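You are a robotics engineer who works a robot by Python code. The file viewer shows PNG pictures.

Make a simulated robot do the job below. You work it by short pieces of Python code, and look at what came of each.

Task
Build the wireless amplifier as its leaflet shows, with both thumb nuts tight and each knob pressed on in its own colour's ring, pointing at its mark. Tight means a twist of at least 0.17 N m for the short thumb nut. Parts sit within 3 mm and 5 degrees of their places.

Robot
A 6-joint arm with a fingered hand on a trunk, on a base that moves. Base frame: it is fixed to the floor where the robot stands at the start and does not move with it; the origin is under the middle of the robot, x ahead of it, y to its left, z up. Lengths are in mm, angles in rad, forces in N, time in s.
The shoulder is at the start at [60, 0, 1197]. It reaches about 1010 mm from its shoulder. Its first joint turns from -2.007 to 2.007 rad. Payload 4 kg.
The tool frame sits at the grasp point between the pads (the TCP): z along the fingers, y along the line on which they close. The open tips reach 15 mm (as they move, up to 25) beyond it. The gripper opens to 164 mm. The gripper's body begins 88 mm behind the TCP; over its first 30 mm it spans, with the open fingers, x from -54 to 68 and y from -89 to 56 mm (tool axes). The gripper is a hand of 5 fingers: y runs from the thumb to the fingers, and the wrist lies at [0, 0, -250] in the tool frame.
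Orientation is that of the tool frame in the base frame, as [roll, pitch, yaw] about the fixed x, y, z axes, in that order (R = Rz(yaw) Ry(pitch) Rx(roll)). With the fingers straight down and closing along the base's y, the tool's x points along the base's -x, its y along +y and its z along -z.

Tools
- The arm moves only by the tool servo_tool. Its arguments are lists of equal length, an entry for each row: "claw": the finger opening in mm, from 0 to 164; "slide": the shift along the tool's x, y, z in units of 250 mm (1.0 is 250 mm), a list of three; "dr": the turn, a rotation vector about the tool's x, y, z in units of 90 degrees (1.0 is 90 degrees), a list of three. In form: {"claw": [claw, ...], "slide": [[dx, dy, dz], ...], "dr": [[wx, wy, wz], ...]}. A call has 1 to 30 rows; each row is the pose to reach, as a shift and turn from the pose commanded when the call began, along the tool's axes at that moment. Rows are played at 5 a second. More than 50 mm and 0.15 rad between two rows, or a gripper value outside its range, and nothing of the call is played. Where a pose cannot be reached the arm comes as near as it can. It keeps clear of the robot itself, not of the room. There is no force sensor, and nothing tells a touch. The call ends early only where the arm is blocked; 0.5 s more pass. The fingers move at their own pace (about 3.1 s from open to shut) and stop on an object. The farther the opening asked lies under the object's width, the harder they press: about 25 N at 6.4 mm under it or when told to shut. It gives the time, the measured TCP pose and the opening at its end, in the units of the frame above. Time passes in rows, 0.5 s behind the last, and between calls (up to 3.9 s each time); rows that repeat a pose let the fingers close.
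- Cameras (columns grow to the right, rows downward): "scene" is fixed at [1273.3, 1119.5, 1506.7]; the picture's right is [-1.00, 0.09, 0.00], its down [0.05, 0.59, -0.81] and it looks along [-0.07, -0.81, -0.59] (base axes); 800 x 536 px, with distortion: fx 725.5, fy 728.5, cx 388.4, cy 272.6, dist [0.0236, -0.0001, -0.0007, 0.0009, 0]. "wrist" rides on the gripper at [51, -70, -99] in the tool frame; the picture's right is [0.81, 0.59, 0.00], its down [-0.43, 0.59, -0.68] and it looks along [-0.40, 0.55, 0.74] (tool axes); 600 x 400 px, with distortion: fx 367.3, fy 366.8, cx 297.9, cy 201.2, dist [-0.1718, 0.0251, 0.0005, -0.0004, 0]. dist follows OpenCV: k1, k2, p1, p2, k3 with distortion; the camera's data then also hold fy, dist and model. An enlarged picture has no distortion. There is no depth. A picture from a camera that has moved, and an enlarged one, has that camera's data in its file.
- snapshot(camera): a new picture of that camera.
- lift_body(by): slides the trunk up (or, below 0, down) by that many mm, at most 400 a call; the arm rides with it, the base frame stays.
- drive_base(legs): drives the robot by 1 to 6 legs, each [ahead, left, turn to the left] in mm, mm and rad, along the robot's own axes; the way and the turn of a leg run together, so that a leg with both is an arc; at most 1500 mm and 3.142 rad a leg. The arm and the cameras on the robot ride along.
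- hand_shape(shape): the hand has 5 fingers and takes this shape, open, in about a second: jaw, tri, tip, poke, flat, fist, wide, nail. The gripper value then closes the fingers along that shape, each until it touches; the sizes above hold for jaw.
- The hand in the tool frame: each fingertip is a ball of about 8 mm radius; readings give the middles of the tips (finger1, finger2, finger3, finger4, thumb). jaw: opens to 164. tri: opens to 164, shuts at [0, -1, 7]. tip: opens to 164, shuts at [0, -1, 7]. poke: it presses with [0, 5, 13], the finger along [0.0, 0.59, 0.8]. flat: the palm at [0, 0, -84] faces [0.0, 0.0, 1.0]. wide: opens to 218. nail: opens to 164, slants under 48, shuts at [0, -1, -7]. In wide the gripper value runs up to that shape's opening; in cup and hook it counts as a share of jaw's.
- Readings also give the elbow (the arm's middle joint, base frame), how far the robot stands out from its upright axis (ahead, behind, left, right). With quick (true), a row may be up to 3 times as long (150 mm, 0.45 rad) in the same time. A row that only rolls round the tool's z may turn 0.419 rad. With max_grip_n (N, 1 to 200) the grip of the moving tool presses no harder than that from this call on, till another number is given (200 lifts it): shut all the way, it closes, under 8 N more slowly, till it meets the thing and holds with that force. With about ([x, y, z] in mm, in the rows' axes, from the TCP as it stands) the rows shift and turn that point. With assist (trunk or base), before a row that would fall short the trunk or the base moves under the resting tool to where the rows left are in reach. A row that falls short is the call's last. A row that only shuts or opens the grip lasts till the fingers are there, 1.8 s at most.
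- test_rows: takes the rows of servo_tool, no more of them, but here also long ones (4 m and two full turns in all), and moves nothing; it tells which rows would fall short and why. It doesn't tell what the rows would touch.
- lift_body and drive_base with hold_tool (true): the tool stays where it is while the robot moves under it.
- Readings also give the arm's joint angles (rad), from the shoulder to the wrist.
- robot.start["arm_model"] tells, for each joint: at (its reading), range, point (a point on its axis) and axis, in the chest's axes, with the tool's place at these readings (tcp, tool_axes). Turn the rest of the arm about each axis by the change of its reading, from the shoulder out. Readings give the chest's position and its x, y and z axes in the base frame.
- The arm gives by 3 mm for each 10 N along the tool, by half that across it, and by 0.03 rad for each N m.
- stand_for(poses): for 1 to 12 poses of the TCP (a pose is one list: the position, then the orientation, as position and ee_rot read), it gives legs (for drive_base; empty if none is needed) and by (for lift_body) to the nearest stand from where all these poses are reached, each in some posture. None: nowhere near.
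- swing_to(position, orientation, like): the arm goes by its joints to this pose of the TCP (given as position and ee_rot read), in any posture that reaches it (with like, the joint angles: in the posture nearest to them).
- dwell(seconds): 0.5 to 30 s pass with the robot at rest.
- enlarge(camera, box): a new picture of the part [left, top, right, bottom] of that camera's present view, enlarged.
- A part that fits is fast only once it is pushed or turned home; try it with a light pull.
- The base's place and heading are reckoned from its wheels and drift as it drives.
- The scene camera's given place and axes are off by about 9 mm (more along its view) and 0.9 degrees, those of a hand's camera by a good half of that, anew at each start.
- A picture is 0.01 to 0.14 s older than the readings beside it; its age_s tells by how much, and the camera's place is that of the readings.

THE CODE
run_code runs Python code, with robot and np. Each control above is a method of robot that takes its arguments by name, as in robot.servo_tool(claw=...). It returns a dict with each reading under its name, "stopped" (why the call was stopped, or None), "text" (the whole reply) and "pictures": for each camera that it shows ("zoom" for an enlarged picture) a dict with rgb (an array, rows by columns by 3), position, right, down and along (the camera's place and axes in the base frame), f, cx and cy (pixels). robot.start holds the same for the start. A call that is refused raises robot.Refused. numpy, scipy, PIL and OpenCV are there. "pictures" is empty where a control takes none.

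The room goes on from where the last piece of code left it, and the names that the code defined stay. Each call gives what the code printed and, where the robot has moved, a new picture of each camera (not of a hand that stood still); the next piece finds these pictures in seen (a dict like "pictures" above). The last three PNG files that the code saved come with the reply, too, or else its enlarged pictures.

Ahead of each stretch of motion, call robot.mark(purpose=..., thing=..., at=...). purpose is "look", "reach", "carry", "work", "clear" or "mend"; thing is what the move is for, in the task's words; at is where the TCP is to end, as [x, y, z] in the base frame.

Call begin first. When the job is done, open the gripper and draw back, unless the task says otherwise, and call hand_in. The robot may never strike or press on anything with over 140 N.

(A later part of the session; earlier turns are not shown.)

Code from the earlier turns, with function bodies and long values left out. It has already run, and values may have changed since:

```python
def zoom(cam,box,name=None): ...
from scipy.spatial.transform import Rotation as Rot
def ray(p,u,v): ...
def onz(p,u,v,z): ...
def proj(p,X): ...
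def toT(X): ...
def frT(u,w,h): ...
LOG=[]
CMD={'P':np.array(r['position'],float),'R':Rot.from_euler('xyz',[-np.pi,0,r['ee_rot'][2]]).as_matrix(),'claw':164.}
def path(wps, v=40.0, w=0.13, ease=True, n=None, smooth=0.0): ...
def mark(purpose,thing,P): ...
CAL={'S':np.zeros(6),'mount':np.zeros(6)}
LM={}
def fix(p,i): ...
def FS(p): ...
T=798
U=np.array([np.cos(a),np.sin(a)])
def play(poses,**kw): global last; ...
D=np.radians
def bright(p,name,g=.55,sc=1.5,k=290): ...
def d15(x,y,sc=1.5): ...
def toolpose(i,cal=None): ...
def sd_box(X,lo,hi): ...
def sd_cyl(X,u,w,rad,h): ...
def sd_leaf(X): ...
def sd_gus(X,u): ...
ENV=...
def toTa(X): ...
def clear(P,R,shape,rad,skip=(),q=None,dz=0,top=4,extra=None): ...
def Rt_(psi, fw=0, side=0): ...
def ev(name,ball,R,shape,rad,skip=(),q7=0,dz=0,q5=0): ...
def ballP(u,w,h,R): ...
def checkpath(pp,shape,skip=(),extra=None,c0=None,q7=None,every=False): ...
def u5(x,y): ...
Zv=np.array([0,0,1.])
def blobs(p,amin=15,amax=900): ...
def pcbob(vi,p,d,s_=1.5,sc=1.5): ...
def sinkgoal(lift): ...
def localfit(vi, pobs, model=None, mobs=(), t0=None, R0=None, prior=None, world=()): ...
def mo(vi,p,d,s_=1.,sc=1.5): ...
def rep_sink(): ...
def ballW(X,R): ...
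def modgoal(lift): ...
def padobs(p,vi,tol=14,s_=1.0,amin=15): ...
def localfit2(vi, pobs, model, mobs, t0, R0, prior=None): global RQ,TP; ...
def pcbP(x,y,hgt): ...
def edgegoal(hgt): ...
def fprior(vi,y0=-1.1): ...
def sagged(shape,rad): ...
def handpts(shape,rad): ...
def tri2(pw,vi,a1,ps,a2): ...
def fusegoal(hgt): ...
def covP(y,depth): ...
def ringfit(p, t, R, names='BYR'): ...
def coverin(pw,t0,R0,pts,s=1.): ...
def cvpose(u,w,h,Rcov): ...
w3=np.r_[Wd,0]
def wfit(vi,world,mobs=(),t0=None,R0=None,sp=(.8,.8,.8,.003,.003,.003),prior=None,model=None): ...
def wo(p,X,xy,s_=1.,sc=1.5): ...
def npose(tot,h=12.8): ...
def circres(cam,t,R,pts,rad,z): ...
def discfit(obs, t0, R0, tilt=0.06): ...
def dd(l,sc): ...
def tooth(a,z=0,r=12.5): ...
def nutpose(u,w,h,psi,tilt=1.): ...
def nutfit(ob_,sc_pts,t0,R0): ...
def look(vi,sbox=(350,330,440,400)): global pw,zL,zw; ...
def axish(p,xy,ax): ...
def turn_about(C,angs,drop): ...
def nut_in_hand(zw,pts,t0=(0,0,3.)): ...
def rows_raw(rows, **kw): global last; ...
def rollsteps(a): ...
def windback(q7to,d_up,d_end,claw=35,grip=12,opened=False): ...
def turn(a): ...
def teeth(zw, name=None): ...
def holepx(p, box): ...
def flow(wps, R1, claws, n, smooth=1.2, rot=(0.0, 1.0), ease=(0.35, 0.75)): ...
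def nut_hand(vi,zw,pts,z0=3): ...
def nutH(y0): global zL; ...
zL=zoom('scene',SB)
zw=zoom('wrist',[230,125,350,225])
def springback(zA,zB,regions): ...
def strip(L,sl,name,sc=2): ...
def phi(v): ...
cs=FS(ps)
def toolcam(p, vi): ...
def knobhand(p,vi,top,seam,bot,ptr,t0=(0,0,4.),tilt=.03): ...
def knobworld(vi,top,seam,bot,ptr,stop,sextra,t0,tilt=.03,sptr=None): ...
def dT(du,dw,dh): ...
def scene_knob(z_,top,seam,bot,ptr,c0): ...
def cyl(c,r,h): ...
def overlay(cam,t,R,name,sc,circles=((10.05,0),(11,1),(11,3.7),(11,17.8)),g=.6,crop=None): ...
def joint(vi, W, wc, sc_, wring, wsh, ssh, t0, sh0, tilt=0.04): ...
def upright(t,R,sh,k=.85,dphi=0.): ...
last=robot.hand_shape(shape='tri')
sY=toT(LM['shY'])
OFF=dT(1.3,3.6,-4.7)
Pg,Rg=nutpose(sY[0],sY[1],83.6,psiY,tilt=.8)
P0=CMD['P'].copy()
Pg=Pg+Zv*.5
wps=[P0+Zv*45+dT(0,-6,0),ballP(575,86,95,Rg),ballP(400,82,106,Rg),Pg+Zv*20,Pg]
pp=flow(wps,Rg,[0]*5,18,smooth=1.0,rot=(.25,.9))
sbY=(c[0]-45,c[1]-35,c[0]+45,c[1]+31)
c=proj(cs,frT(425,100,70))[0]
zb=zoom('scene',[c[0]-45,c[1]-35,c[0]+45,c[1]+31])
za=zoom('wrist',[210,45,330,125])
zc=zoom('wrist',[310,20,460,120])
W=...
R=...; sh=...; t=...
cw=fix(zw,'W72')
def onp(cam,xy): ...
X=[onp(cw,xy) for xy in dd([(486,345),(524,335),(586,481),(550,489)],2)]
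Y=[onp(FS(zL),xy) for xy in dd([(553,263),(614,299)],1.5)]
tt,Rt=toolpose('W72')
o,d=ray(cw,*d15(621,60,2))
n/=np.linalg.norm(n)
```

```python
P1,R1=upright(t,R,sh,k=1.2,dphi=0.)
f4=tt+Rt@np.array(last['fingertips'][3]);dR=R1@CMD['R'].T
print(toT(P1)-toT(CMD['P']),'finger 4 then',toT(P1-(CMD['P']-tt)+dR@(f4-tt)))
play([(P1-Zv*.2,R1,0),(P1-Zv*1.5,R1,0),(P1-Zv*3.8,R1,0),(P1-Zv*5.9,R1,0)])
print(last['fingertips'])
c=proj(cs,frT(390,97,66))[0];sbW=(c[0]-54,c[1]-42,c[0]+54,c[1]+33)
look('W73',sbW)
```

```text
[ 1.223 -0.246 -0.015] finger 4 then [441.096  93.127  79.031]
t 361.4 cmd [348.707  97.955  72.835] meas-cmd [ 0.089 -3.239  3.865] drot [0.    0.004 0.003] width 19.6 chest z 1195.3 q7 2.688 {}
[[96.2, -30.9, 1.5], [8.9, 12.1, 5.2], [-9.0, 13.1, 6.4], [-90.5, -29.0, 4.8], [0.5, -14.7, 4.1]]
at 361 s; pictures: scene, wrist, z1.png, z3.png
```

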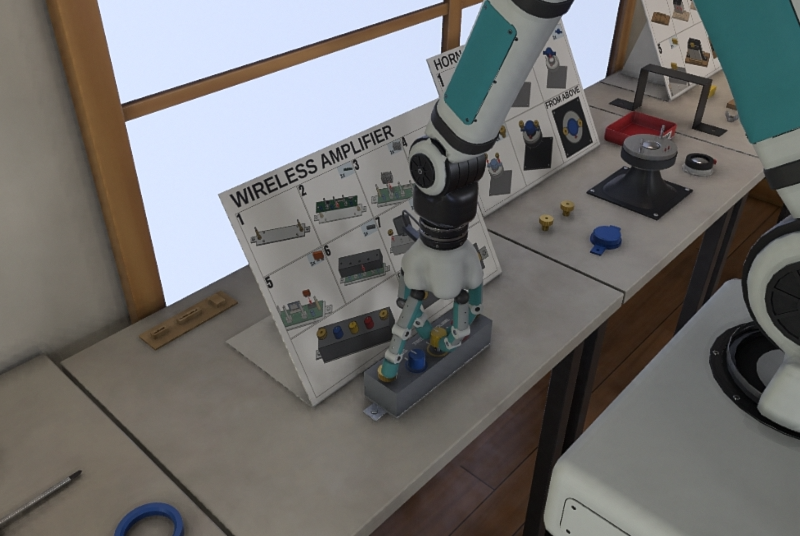

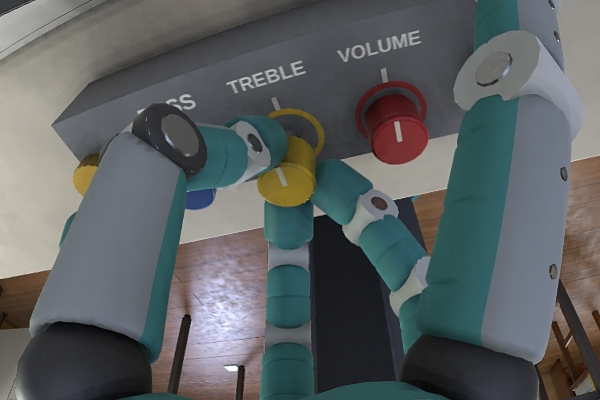

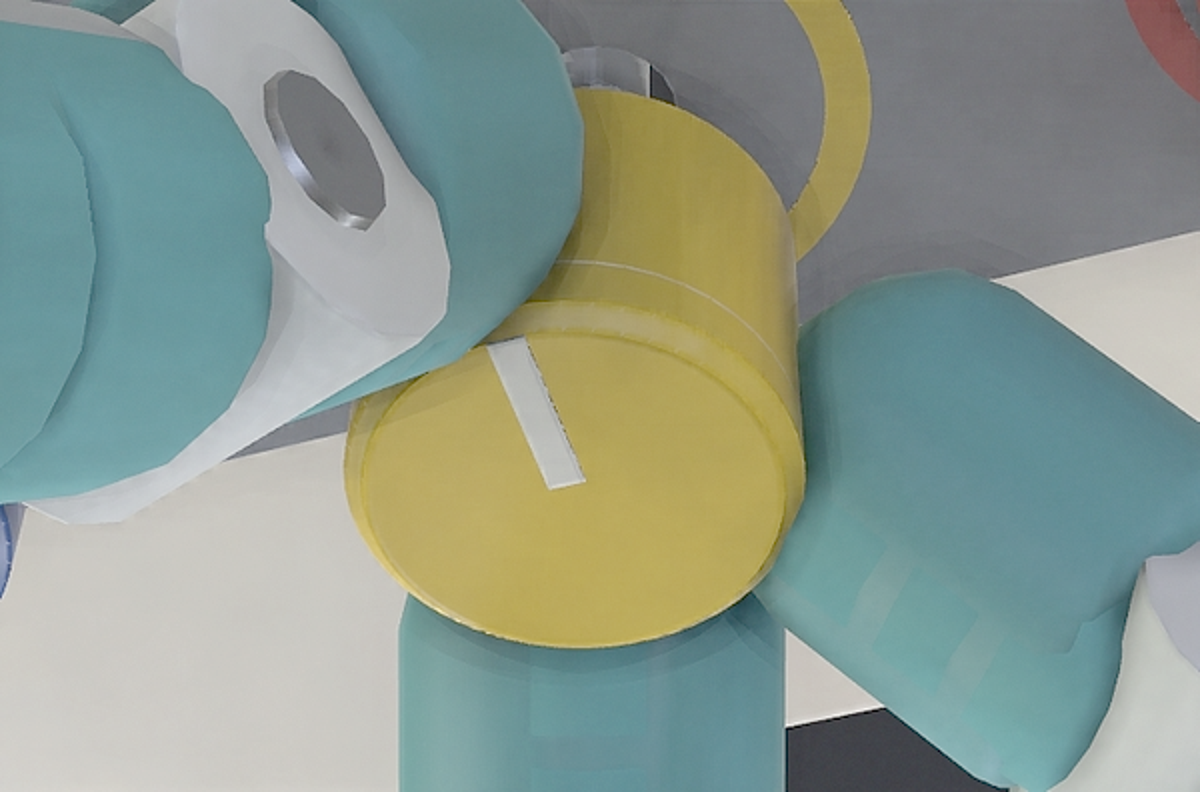

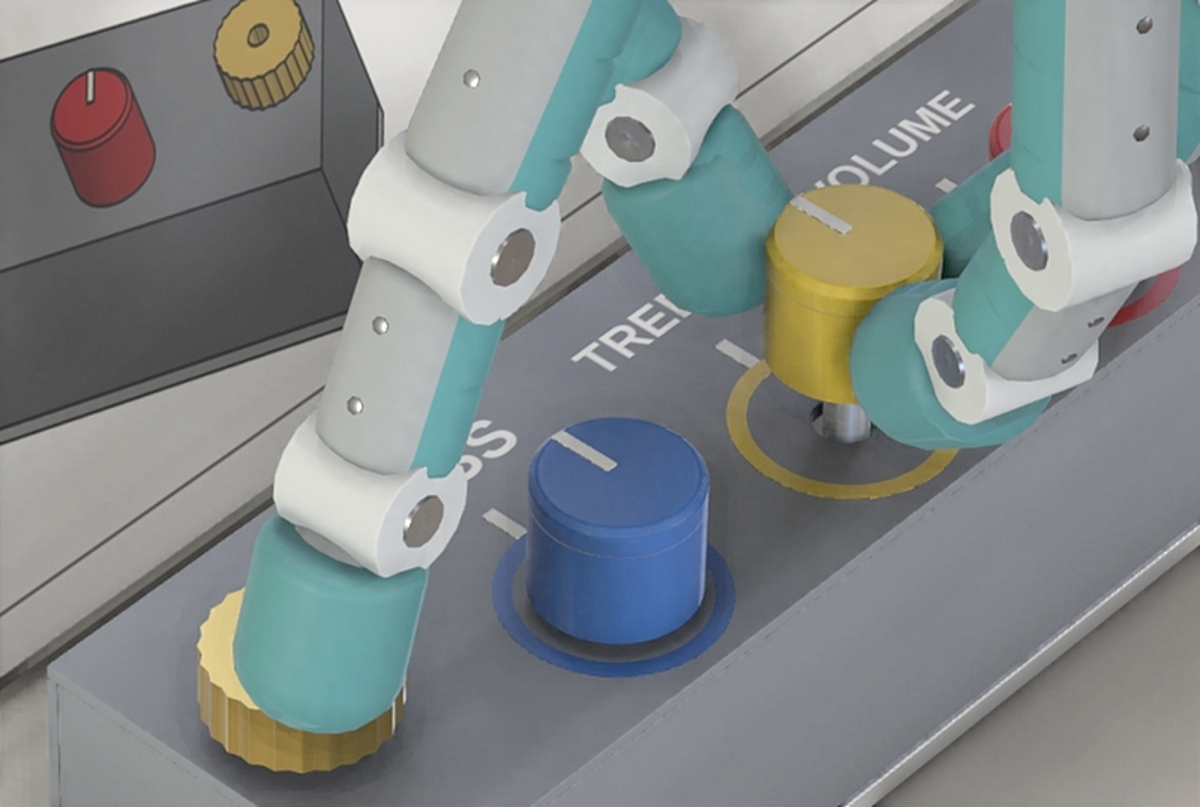

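```python
rows_raw([(30,Zv*0,0)])
look('W74',sbW)
```

```text
t 362.9 stopped None meas-cmd [ 0.3 -3.5  4. ] drot [0.    0.004 0.003] w 30.9 q7 2.688 r [114.7  22.3  21.8 111.2  22.1] z [-6.7  6.1  5.8 -4.7  6.3] ang [ 0. -0. -1. -0.  1.]
at 363 s; pictures: scene, wrist, z1.png, z3.png
```

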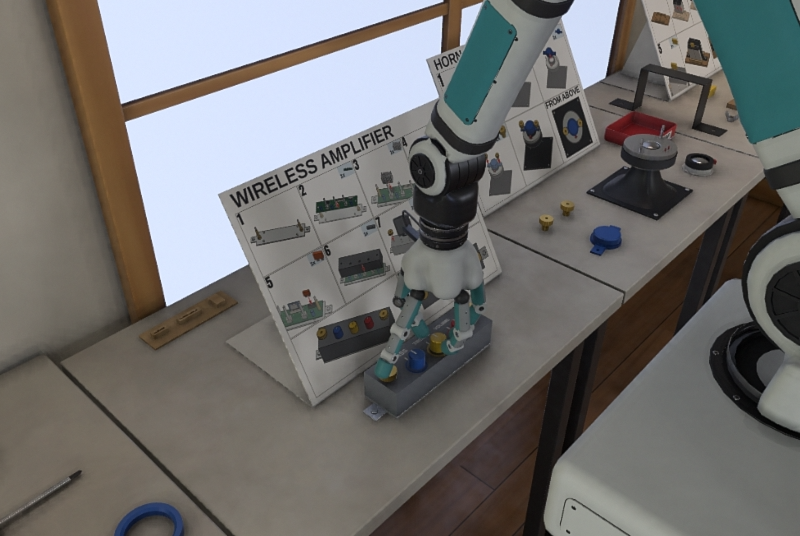

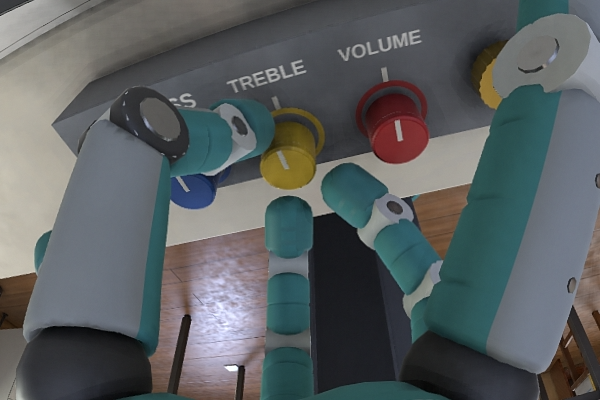

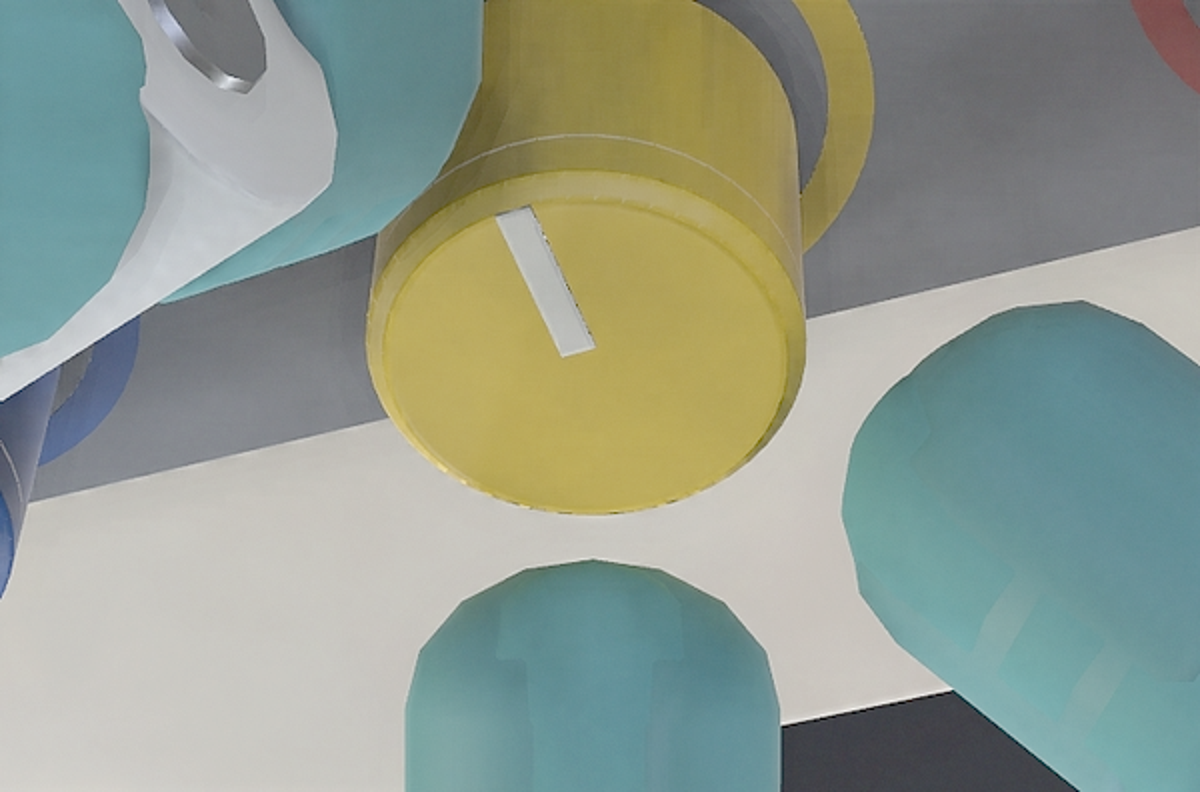

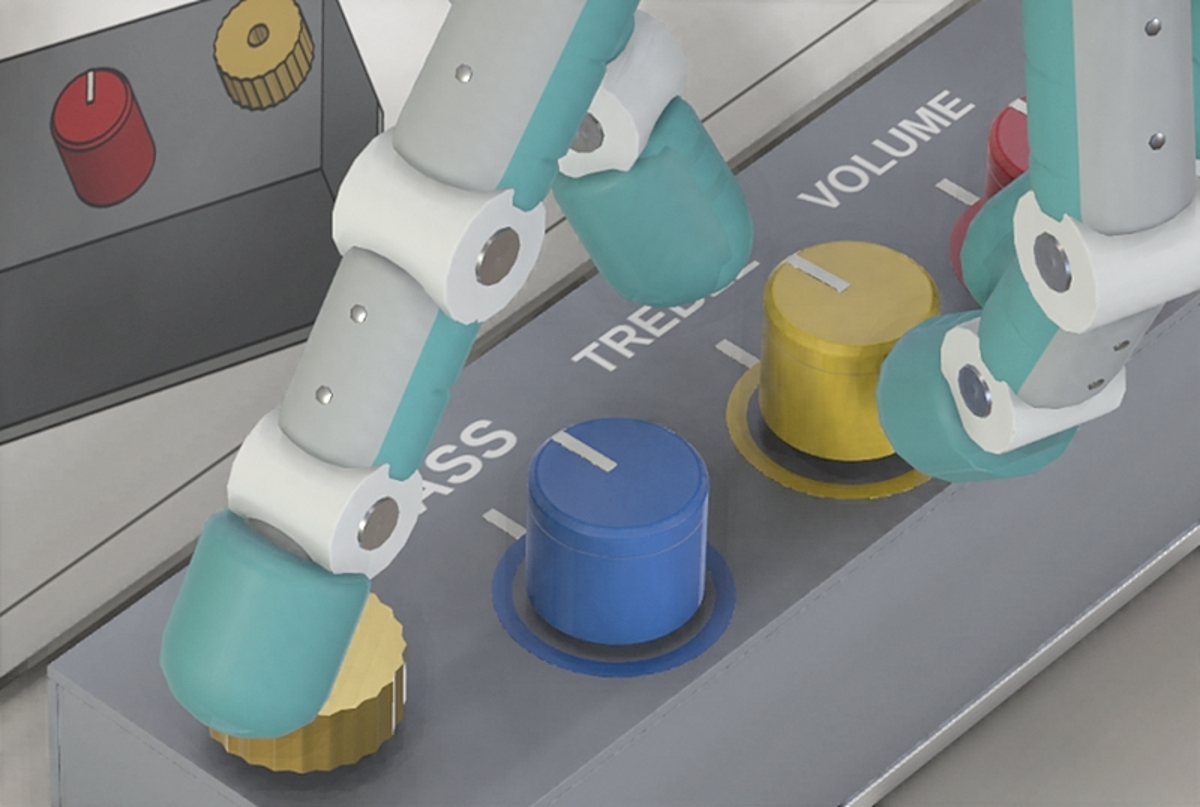

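```python
za=zoom('wrist',[210,45,330,125]);bright(za,'z1',sc=2,g=.7)
zc=zoom('wrist',[310,20,460,120]);bright(zc,'z2',sc=2,g=.7)
print(axish(zL,(851,292),(346.9,94.5)),axish(zL,(618,472),(390.9,94.2)))
t_,R_,v_=knobhand(zw,'W74',[(384,350),(415,268),(590,198),(680,217),(760,277),(787,355),(730,468),(590,513),(445,465)],[(450,175),(520,143),(585,134),(660,147),(730,183),(785,240)],[(700,3),(750,40)],[(495,215),(530,206),(595,348),(562,357)],t0=(0,0,8),tilt=.04)
tt,Rt=toolpose('W74');print(toT(tt+Rt@t_),phi(Rt@v_),toT(tt))
```

```text
(np.float64(67.99), array([3. , 0.2])) (np.float64(66.67), array([1.3, 0. ]))
res [ 0.2  0.5  0.  -0.  -0.2  0.3  0.5 -0.5 -0.2  0.3  0.  -1.2  0.1  1.1  0.  -1.1 -0.2  0.6  0.3] sd [0.16 0.22 0.37] [0.6 0.4]
t [-0.    0.05  8.68] tilt [0.56 1.2  0.  ] ptr ang -73.38 -74.18 len 9.12 9.86
[347.955  93.267  68.816] 87.58928609735962 [347.857  93.486  77.496]
at 363 s; pictures: z1.png, z2.png
```

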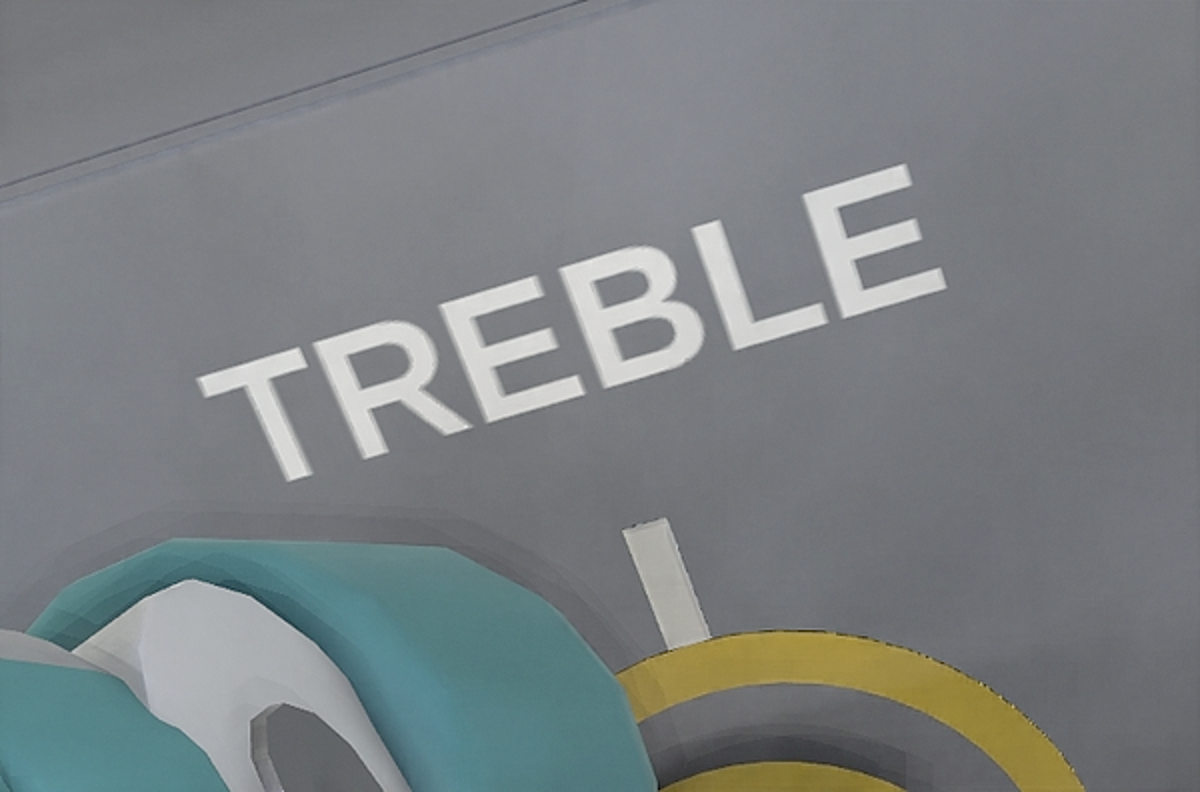

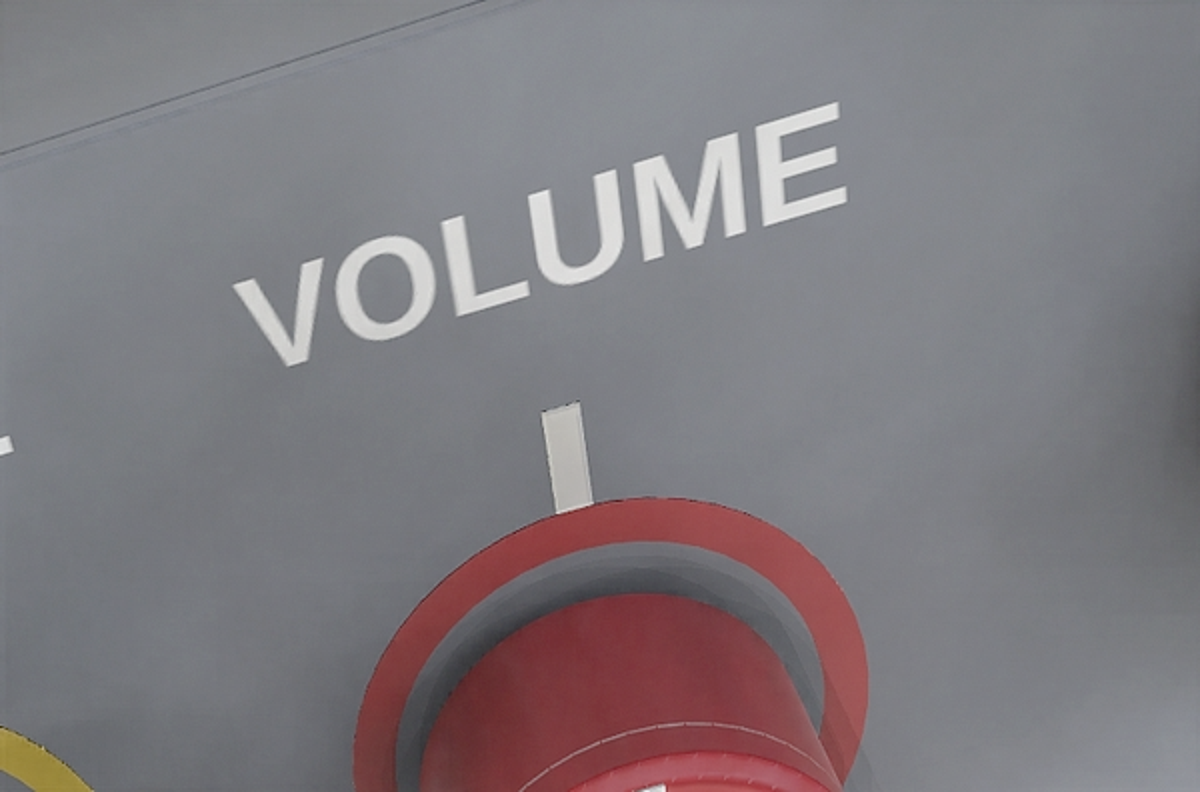

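```python
Rn=Rt_(-151.0)
Pn=CMD['P']+CMD['R']@t_-Rn@np.array([-.2,-.1,2.3])
ENV['knobY']=cyl((346.9,94.5),11,68.3)
Pt=frT(346.9,94.5,68.3)-Rn@np.array([0,0,2.3])
for shp,rad,dz in(('tri',22,0),('sag',16,-2.5),('tri',22,-2)):
    print(shp,clear(Pt+Zv*dz,Rn,shp,rad,('knobY','shY','shB','shR','postL','postR'),None,0,4))
pp=path([(Pn,Rn,30)],n=3,ease=False)
print([round(Rot.from_matrix(a[1].T@b[1]).magnitude(),3) for a,b in zip([(0,CMD['R'])]+pp,pp)],toT(Pn)-toT(CMD['P']))
```

```text
tri [(4.2, 'knobR', '22'), (8.6, 'cover', '22'), (18.0, 'leaflet', '12'), (19.2, 'knobB', 'T2')]
sag [(6.1, 'cover', '22'), (6.6, 'knobR', '22'), (7.8, 'nut1', '42s'), (18.6, 'knobB', 'T2')]
tri [(3.5, 'knobR', '22'), (6.6, 'cover', '22'), (17.0, 'leaflet', '12'), (19.2, 'knobB', 'T2')]
[0.058, 0.058, 0.058] [-0.071 -0.204 -6.38 ]
at 363 s; pictures: none, as the robot has not moved
```

```python
mark('reach','yellow knob',Pt)
play(pp+[(Pn,Rn,0)],max_grip_n=25)
print(last['fingertips'])
look('W75',sbW)
```

```text
t 365.0 cmd [348.636  97.751  66.455] meas-cmd [-1.842 -4.273  3.145] drot [-0.002  0.002  0.001] width 18.3 chest z 1195.3 q7 2.553 {}
[[109.0, -36.3, -8.0], [8.8, 12.0, 5.7], [-8.9, 13.2, 5.6], [-110.6, -35.7, -8.5], [-0.7, -16.2, 4.9]]
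at 365 s; pictures: scene, wrist, z1.png, z3.png
```

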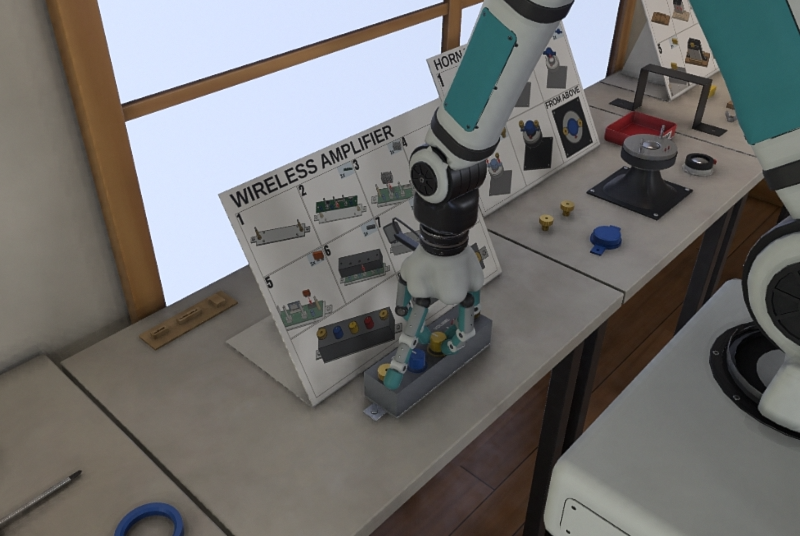

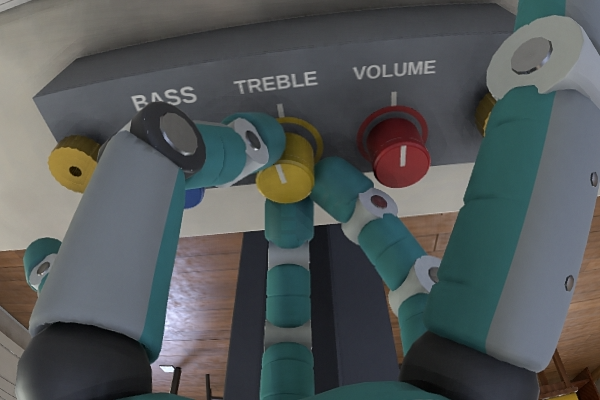

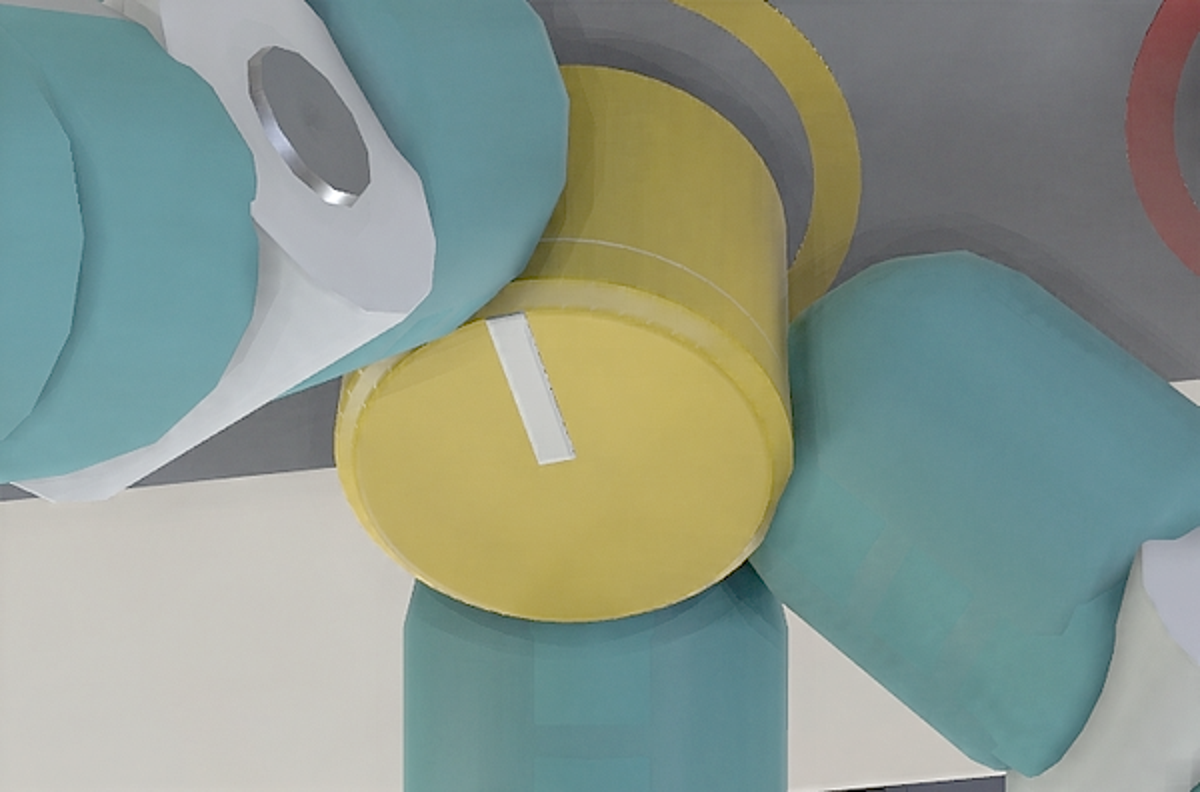

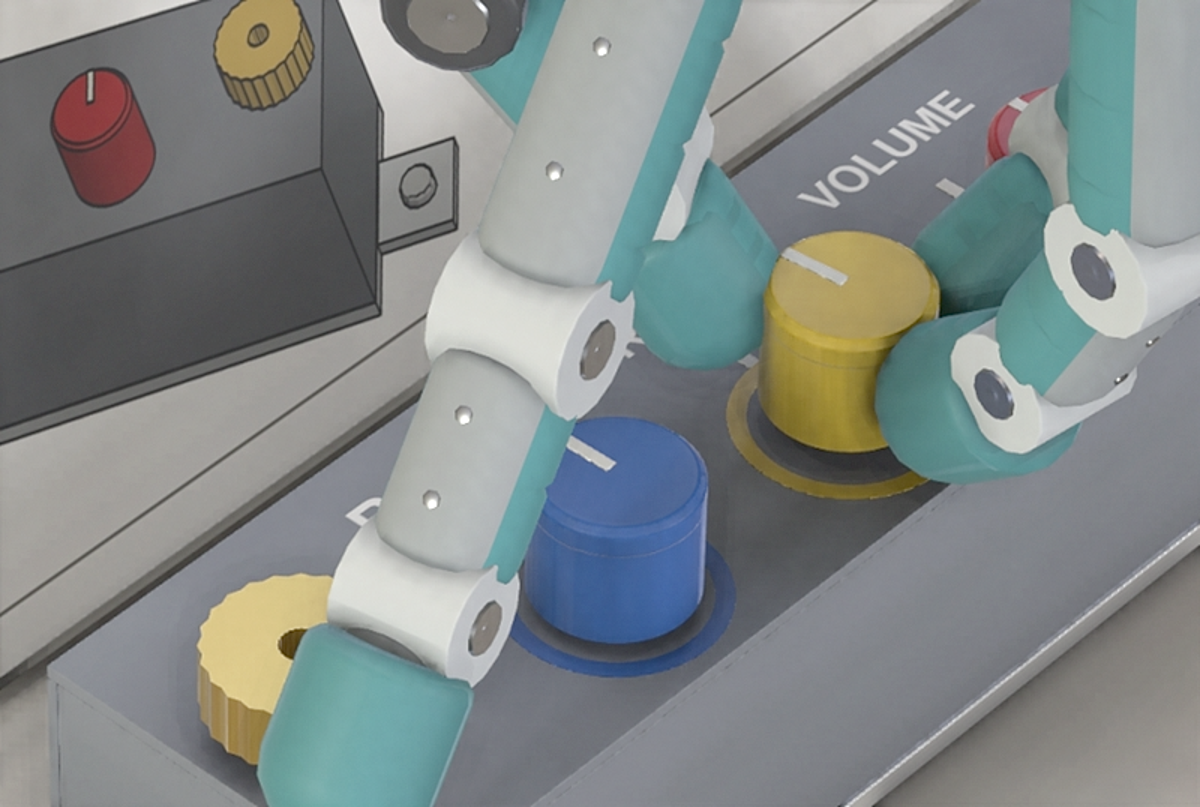

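```python
t_,R_,v_=knobhand(zw,'W75',[(354,460),(385,385),(560,308),(660,329),(735,385),(772,470),(718,577),(565,621),(415,575)],[(545,241),(575,239),(650,253),(715,289),(765,340)],[(570,66),(640,76),(710,112),(760,165)],[(487,321),(524,313),(575,458),(539,464)],t0=(0,0,1.),tilt=.04)
tt,Rt=toolpose('W75');print(toT(tt+Rt@t_),phi(Rt@v_),toT(tt))
q=FS(zL);a,b=[onz(q,*d15(*xy),T+69.6) for xy in((843,280),(785,253))];print('scene pointer',phi(b-a),axish(zL,(851,283),(346.9,94.3)))
for f in last['fingertips']: print(toT(tt+Rt@np.array(f)).round(1))
```

```text
res [ 0.5  0.6 -0.9 -2.5  0.  -0.5 -2.1 -0.5  1.3 -0.7  0.6  0.4  1.6  1.6 -0.5 -0.7  0.6  0.7 -0.3 -0.4] sd [0.15 0.2  0.32] [0.52 0.39]
t [-1.01 -0.24  0.59] tilt [1.18 1.37 0.  ] ptr ang -68.02 -68.43 len 9.0 9.81
[349.26   94.436  71.201] 83.05331918653894 [348.266  94.717  71.791]
scene pointer 82.76518870438409 (np.float64(69.56), array([4.8, 0.3]))
[270.4 179.2  79.9]
[334.7  88.5  66.1]
[349.7  78.9  66.2]
[462.4  72.5  80. ]
[356.7 108.6  66.8]
at 365 s; pictures: none, as the robot has not moved
```

```python
Rk=Rt@R_;tk=tt+Rt@t_
print('lean',np.degrees(toT(tk-Rk[:,2])-toT(tk))[:2].round(2))
rv=Rot.align_vectors([-Zv],[Rk[:,2]])[0].as_rotvec()*.8
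sgn=np.sign(np.cross(np.r_[U,0],w3)[2])
dR=Rot.from_rotvec(Zv*D(5.4)*sgn).as_matrix()@Rot.from_rotvec(rv).as_matrix()
ck=CMD['P']+CMD['R']@(t_+R_[:,2]*11)
P1=ck+dR@(CMD['P']-ck);R1=dR@CMD['R']
print('pointer then',phi(dR@Rt@v_),'shift',toT(P1)-toT(CMD['P']),'step',Rot.from_matrix(dR).magnitude())
f4=frT(346.9,94.4,67.6)+R1@np.array([-90.5+1,-29,4.8]);f4=toT(f4);print('curled finger 4 then',f4,np.hypot(f4[0]-435.1,f4[1]-105.15)-12.5)
if abs(phi(dR@Rt@v_)-88.5)<1.2:
    mark('work','yellow knob',frT(346.9,94.4,67.6))
    play([(P1-Zv*.7,R1,0),(P1-Zv*2.6,R1,0),(P1-Zv*6.2,R1,0),(P1-Zv*9.4,R1,0)])
    print(last['fingertips'])
    c=proj(cs,frT(392,92,60))[0];sbW2=(c[0]-57,c[1]-44,c[0]+57,c[1]+36)
    look('W76',sbW2)
```

```text
lean [ 0.82 -1.61]
pointer then 88.46598472730861 shift [-0.148  0.165 -0.013] step 0.09756981770060244
curled finger 4 then [440.579  85.056  64.26 ] 8.32736208161537
t 366.2 cmd [348.488  97.917  57.043] meas-cmd [-1.798 -2.315 10.457] drot [ 0.005  0.003 -0.004] width 19.1 chest z 1195.0 q7 2.602 {}
[[99.2, -31.5, 1.3], [8.8, 12.0, 5.7], [-8.9, 13.2, 5.6], [-99.5, -32.4, 0.0], [0.6, -15.2, 5.5]]
at 366 s; pictures: scene, wrist, z1.png, z3.png
```

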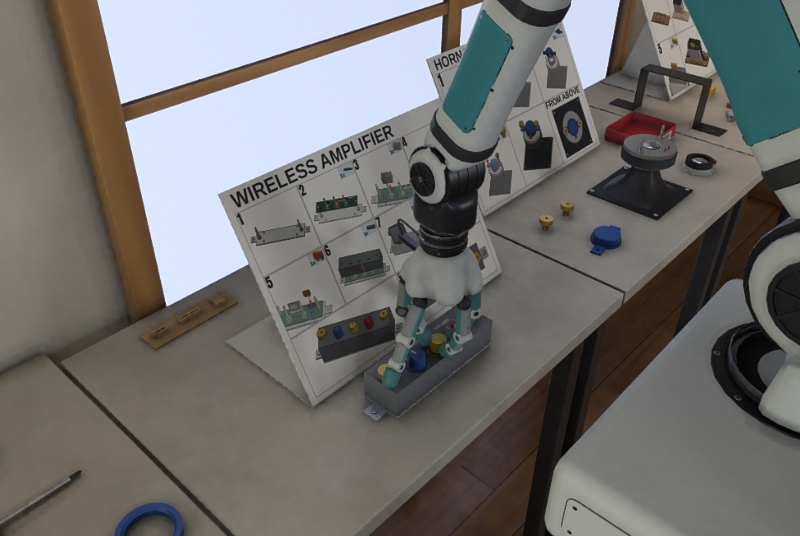

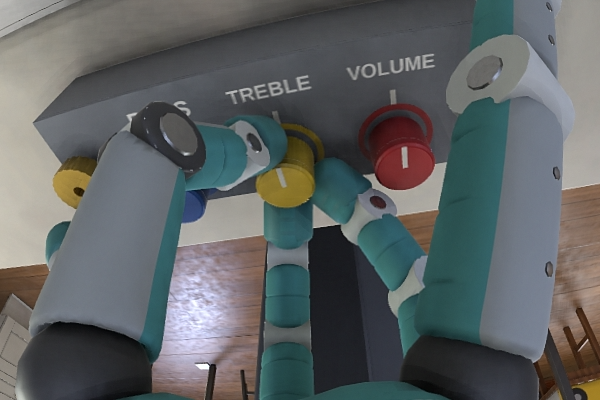

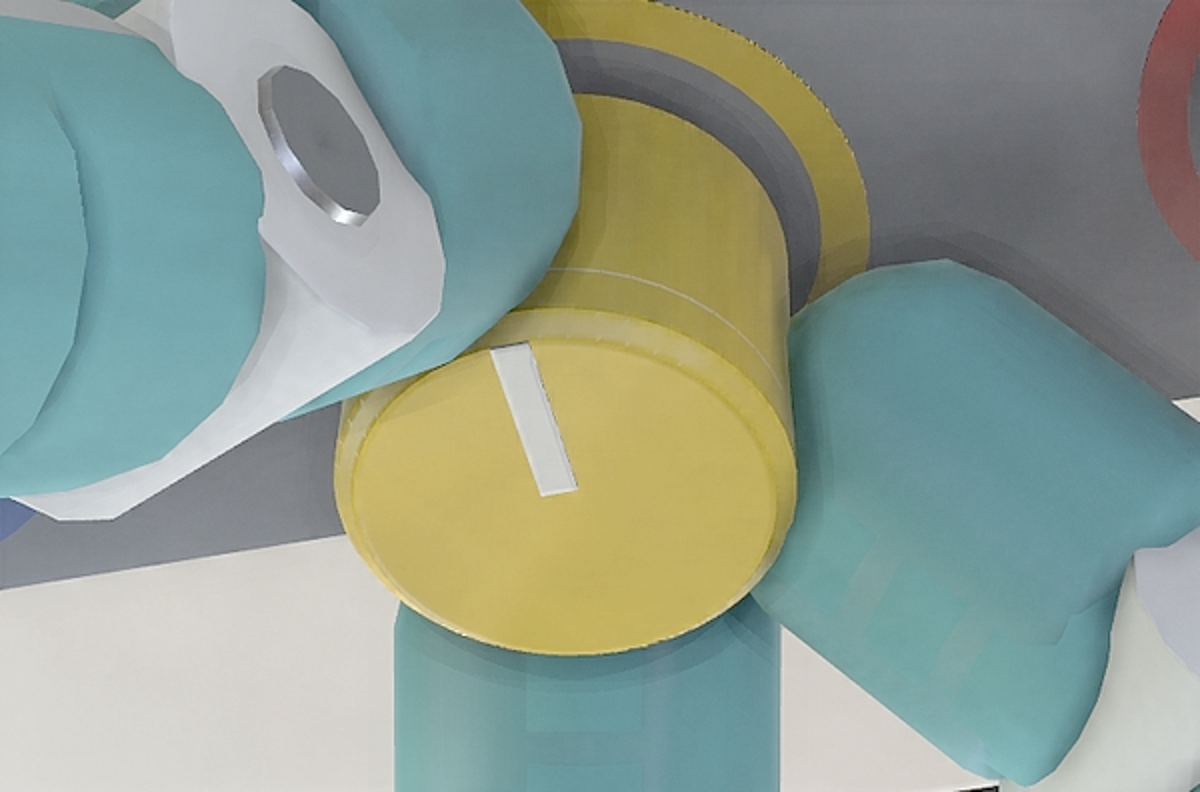

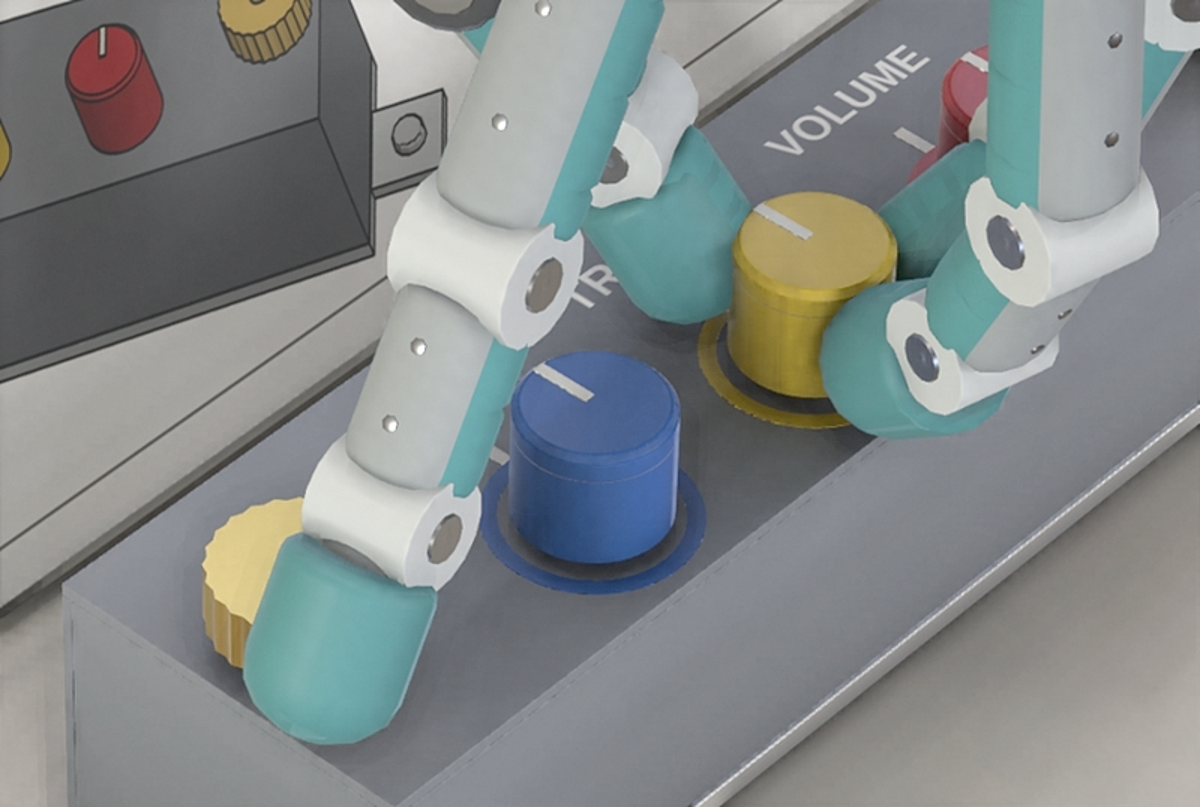

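```python
print('yellow',axish(zL,(813,241),(346.9,94.3)),'blue',axish(zL,(596,402),(390.9,94.0)))
q=FS(zL);a,b=[onz(q,*d15(*xy),T+66.9) for xy in((808,235),(757,207))];print('scene pointer',phi(b-a))
t_,R_,v_=knobhand(zw,'W76',[(353,490),(385,412),(560,338),(660,358),(738,415),(775,500),(720,608),(570,653),(415,603)],[(548,271),(575,269),(650,282),(715,317),(768,370)],[(580,94),(645,105),(715,142),(765,197)],[(490,350),(528,343),(579,489),(542,496)],t0=(0,0,0.),tilt=.04)
tt,Rt=toolpose('W76');print(toT(tt+Rt@t_),phi(Rt@v_),toT(tt))
for f in last['fingertips']: print(toT(tt+Rt@np.array(f)).round(1))
def edge(p,name,box):
    z=zoom('scene',box);bright(z,name,sc=1.5,g=.7);return z
c=proj(cs,frT(368,94,58))[0];sbP=(c[0]-33,c[1]-24,c[0]+33,c[1]+24)
zP0=edge(None,'z2',sbP)
```

```text
yellow (np.float64(66.81), array([5.4, 0.3])) blue (np.float64(66.84), array([3.1, 0.1]))
scene pointer 87.5392116403983
res [ 0.3  0.6 -0.3 -1.6 -0.1 -0.3 -1.7 -0.4  1.  -0.  -0.3  0.   1.3  1.6 -0.4 -0.6  0.9  0.7 -0.4 -0.7] sd [0.15 0.19 0.3 ] [0.49 0.37]
t [-1.23  0.24 -1.04] tilt [0.61 1.36 0.  ] ptr ang -67.85 -67.81 len 9.08 9.8
[348.031  93.964  68.08 ] 88.49071713633317 [347.011  94.659  67.015]
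[268.8 163.3  63.4]
[334.2  87.1  61.3]
[349.9  78.9  61.7]
[451.1  84.4  68.6]
[352.6 108.7  61.3]
at 366 s; pictures: z2.png
```

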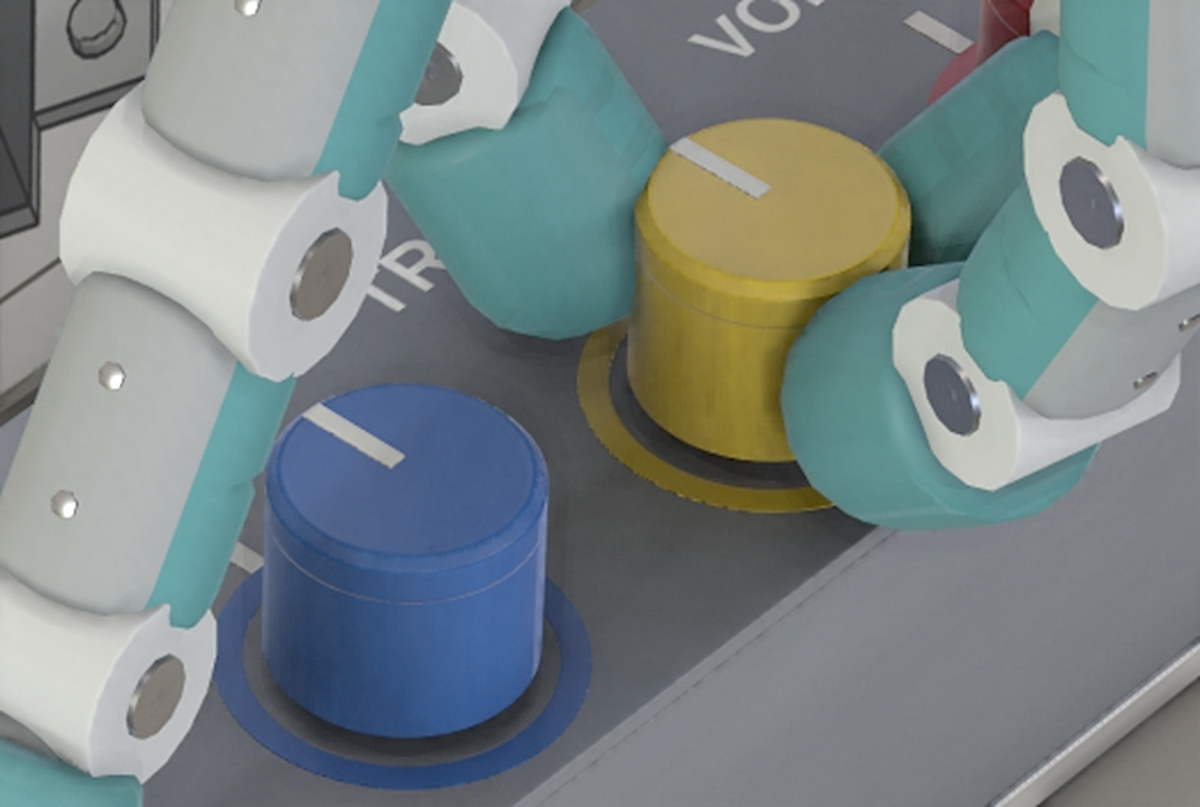

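```python
rows_raw([(0,Zv*4,0),(0,Zv*7,0),(0,Zv*8.2,0)])
zP1=edge(None,'z2',sbP)
```

```text
t 367.3 stopped None meas-cmd [-1.5 -4.5  5.2] drot [ 0.003  0.003 -0.004] w 19.1 q7 2.606 r [104.7  14.9  15.9 104.6  15.2] z [-0.3  5.7  5.6  0.   5.5] ang [ 1. -0. -2.  0.  2.]
at 367 s; pictures: scene, wrist, z2.png
```

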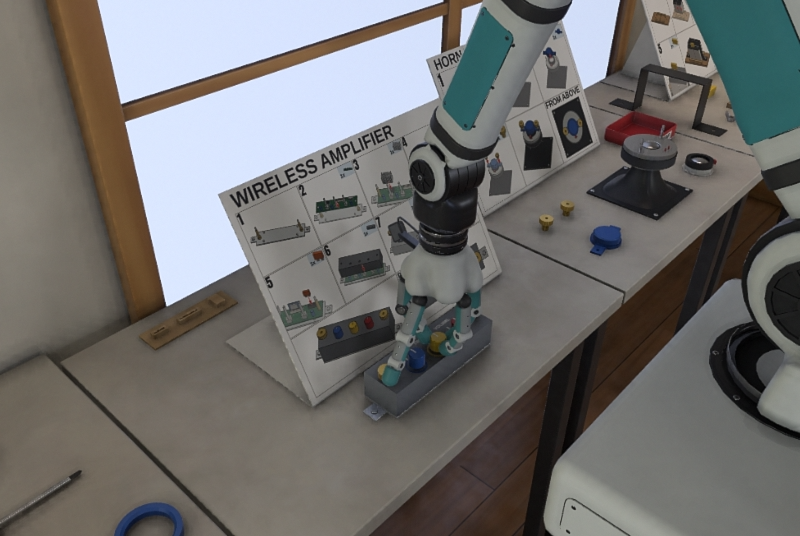

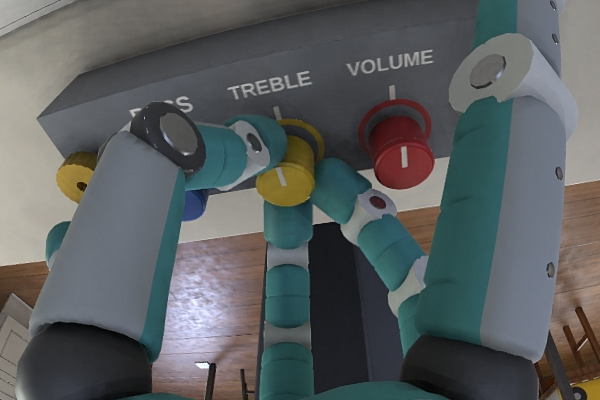

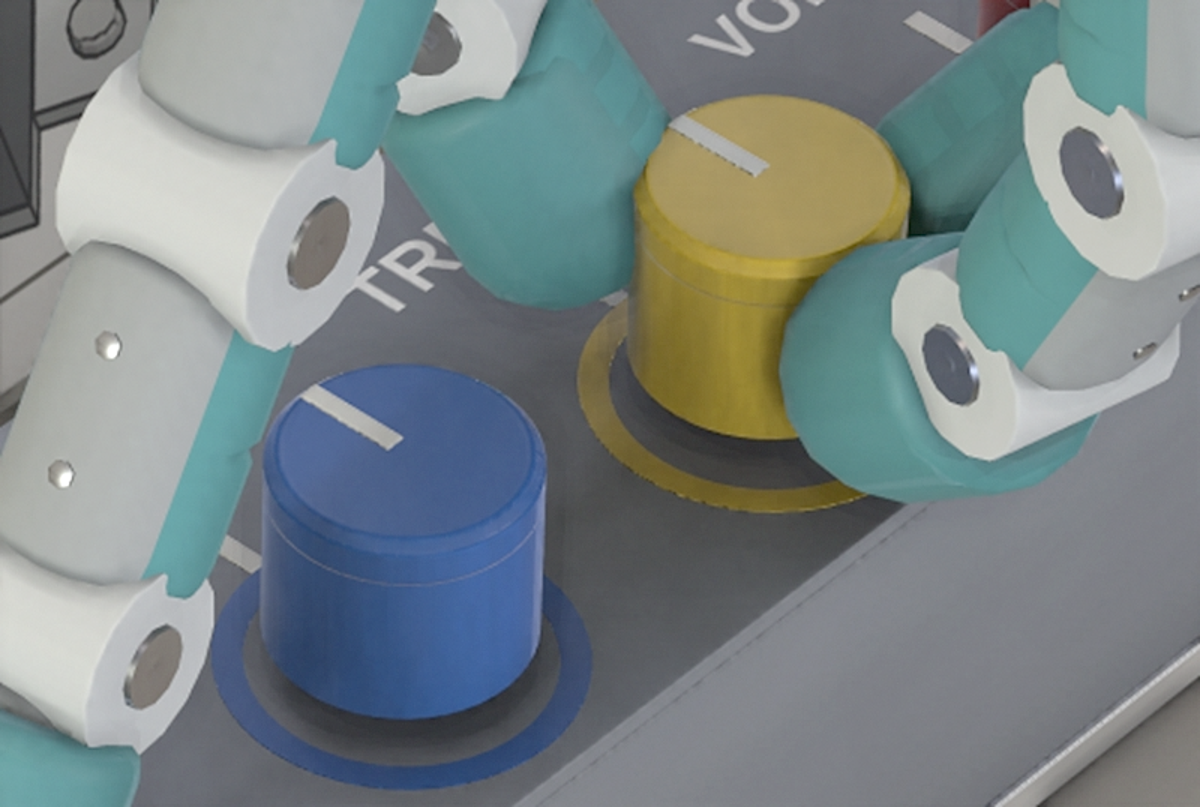

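```python
rows_raw([(0,Zv*-2.2,0),(0,Zv*-4,0),(0,Zv*-4,0)])
mark('clear','yellow knob',frT(346.9,94.4,110))
rows_raw([(29,Zv*0,0)])
look('W77',sbW2)
zP2=edge(None,'z2',sbP)
```

```text
t 368.1 stopped None meas-cmd [-1.6 -3.2  5.7] drot [ 0.003  0.001 -0.004] w 19.2 q7 2.602 r [104.7  14.9  15.9 104.6  15.2] z [-0.3  5.7  5.6  0.   5.5] ang [ 1. -0. -2.  0.  2.]
t 369.6 stopped None meas-cmd [-2.2 -3.7  4.5] drot [ 0.005  0.003 -0.004] w 29.3 q7 2.602 r [111.7  20.4  21.5 113.6  22.5] z [-5.8  5.8  5.  -5.6  6.3] ang [-0. -0.  3. -0. -1.]
at 370 s; pictures: scene, wrist, z1.png, z3.png, z2.png
```

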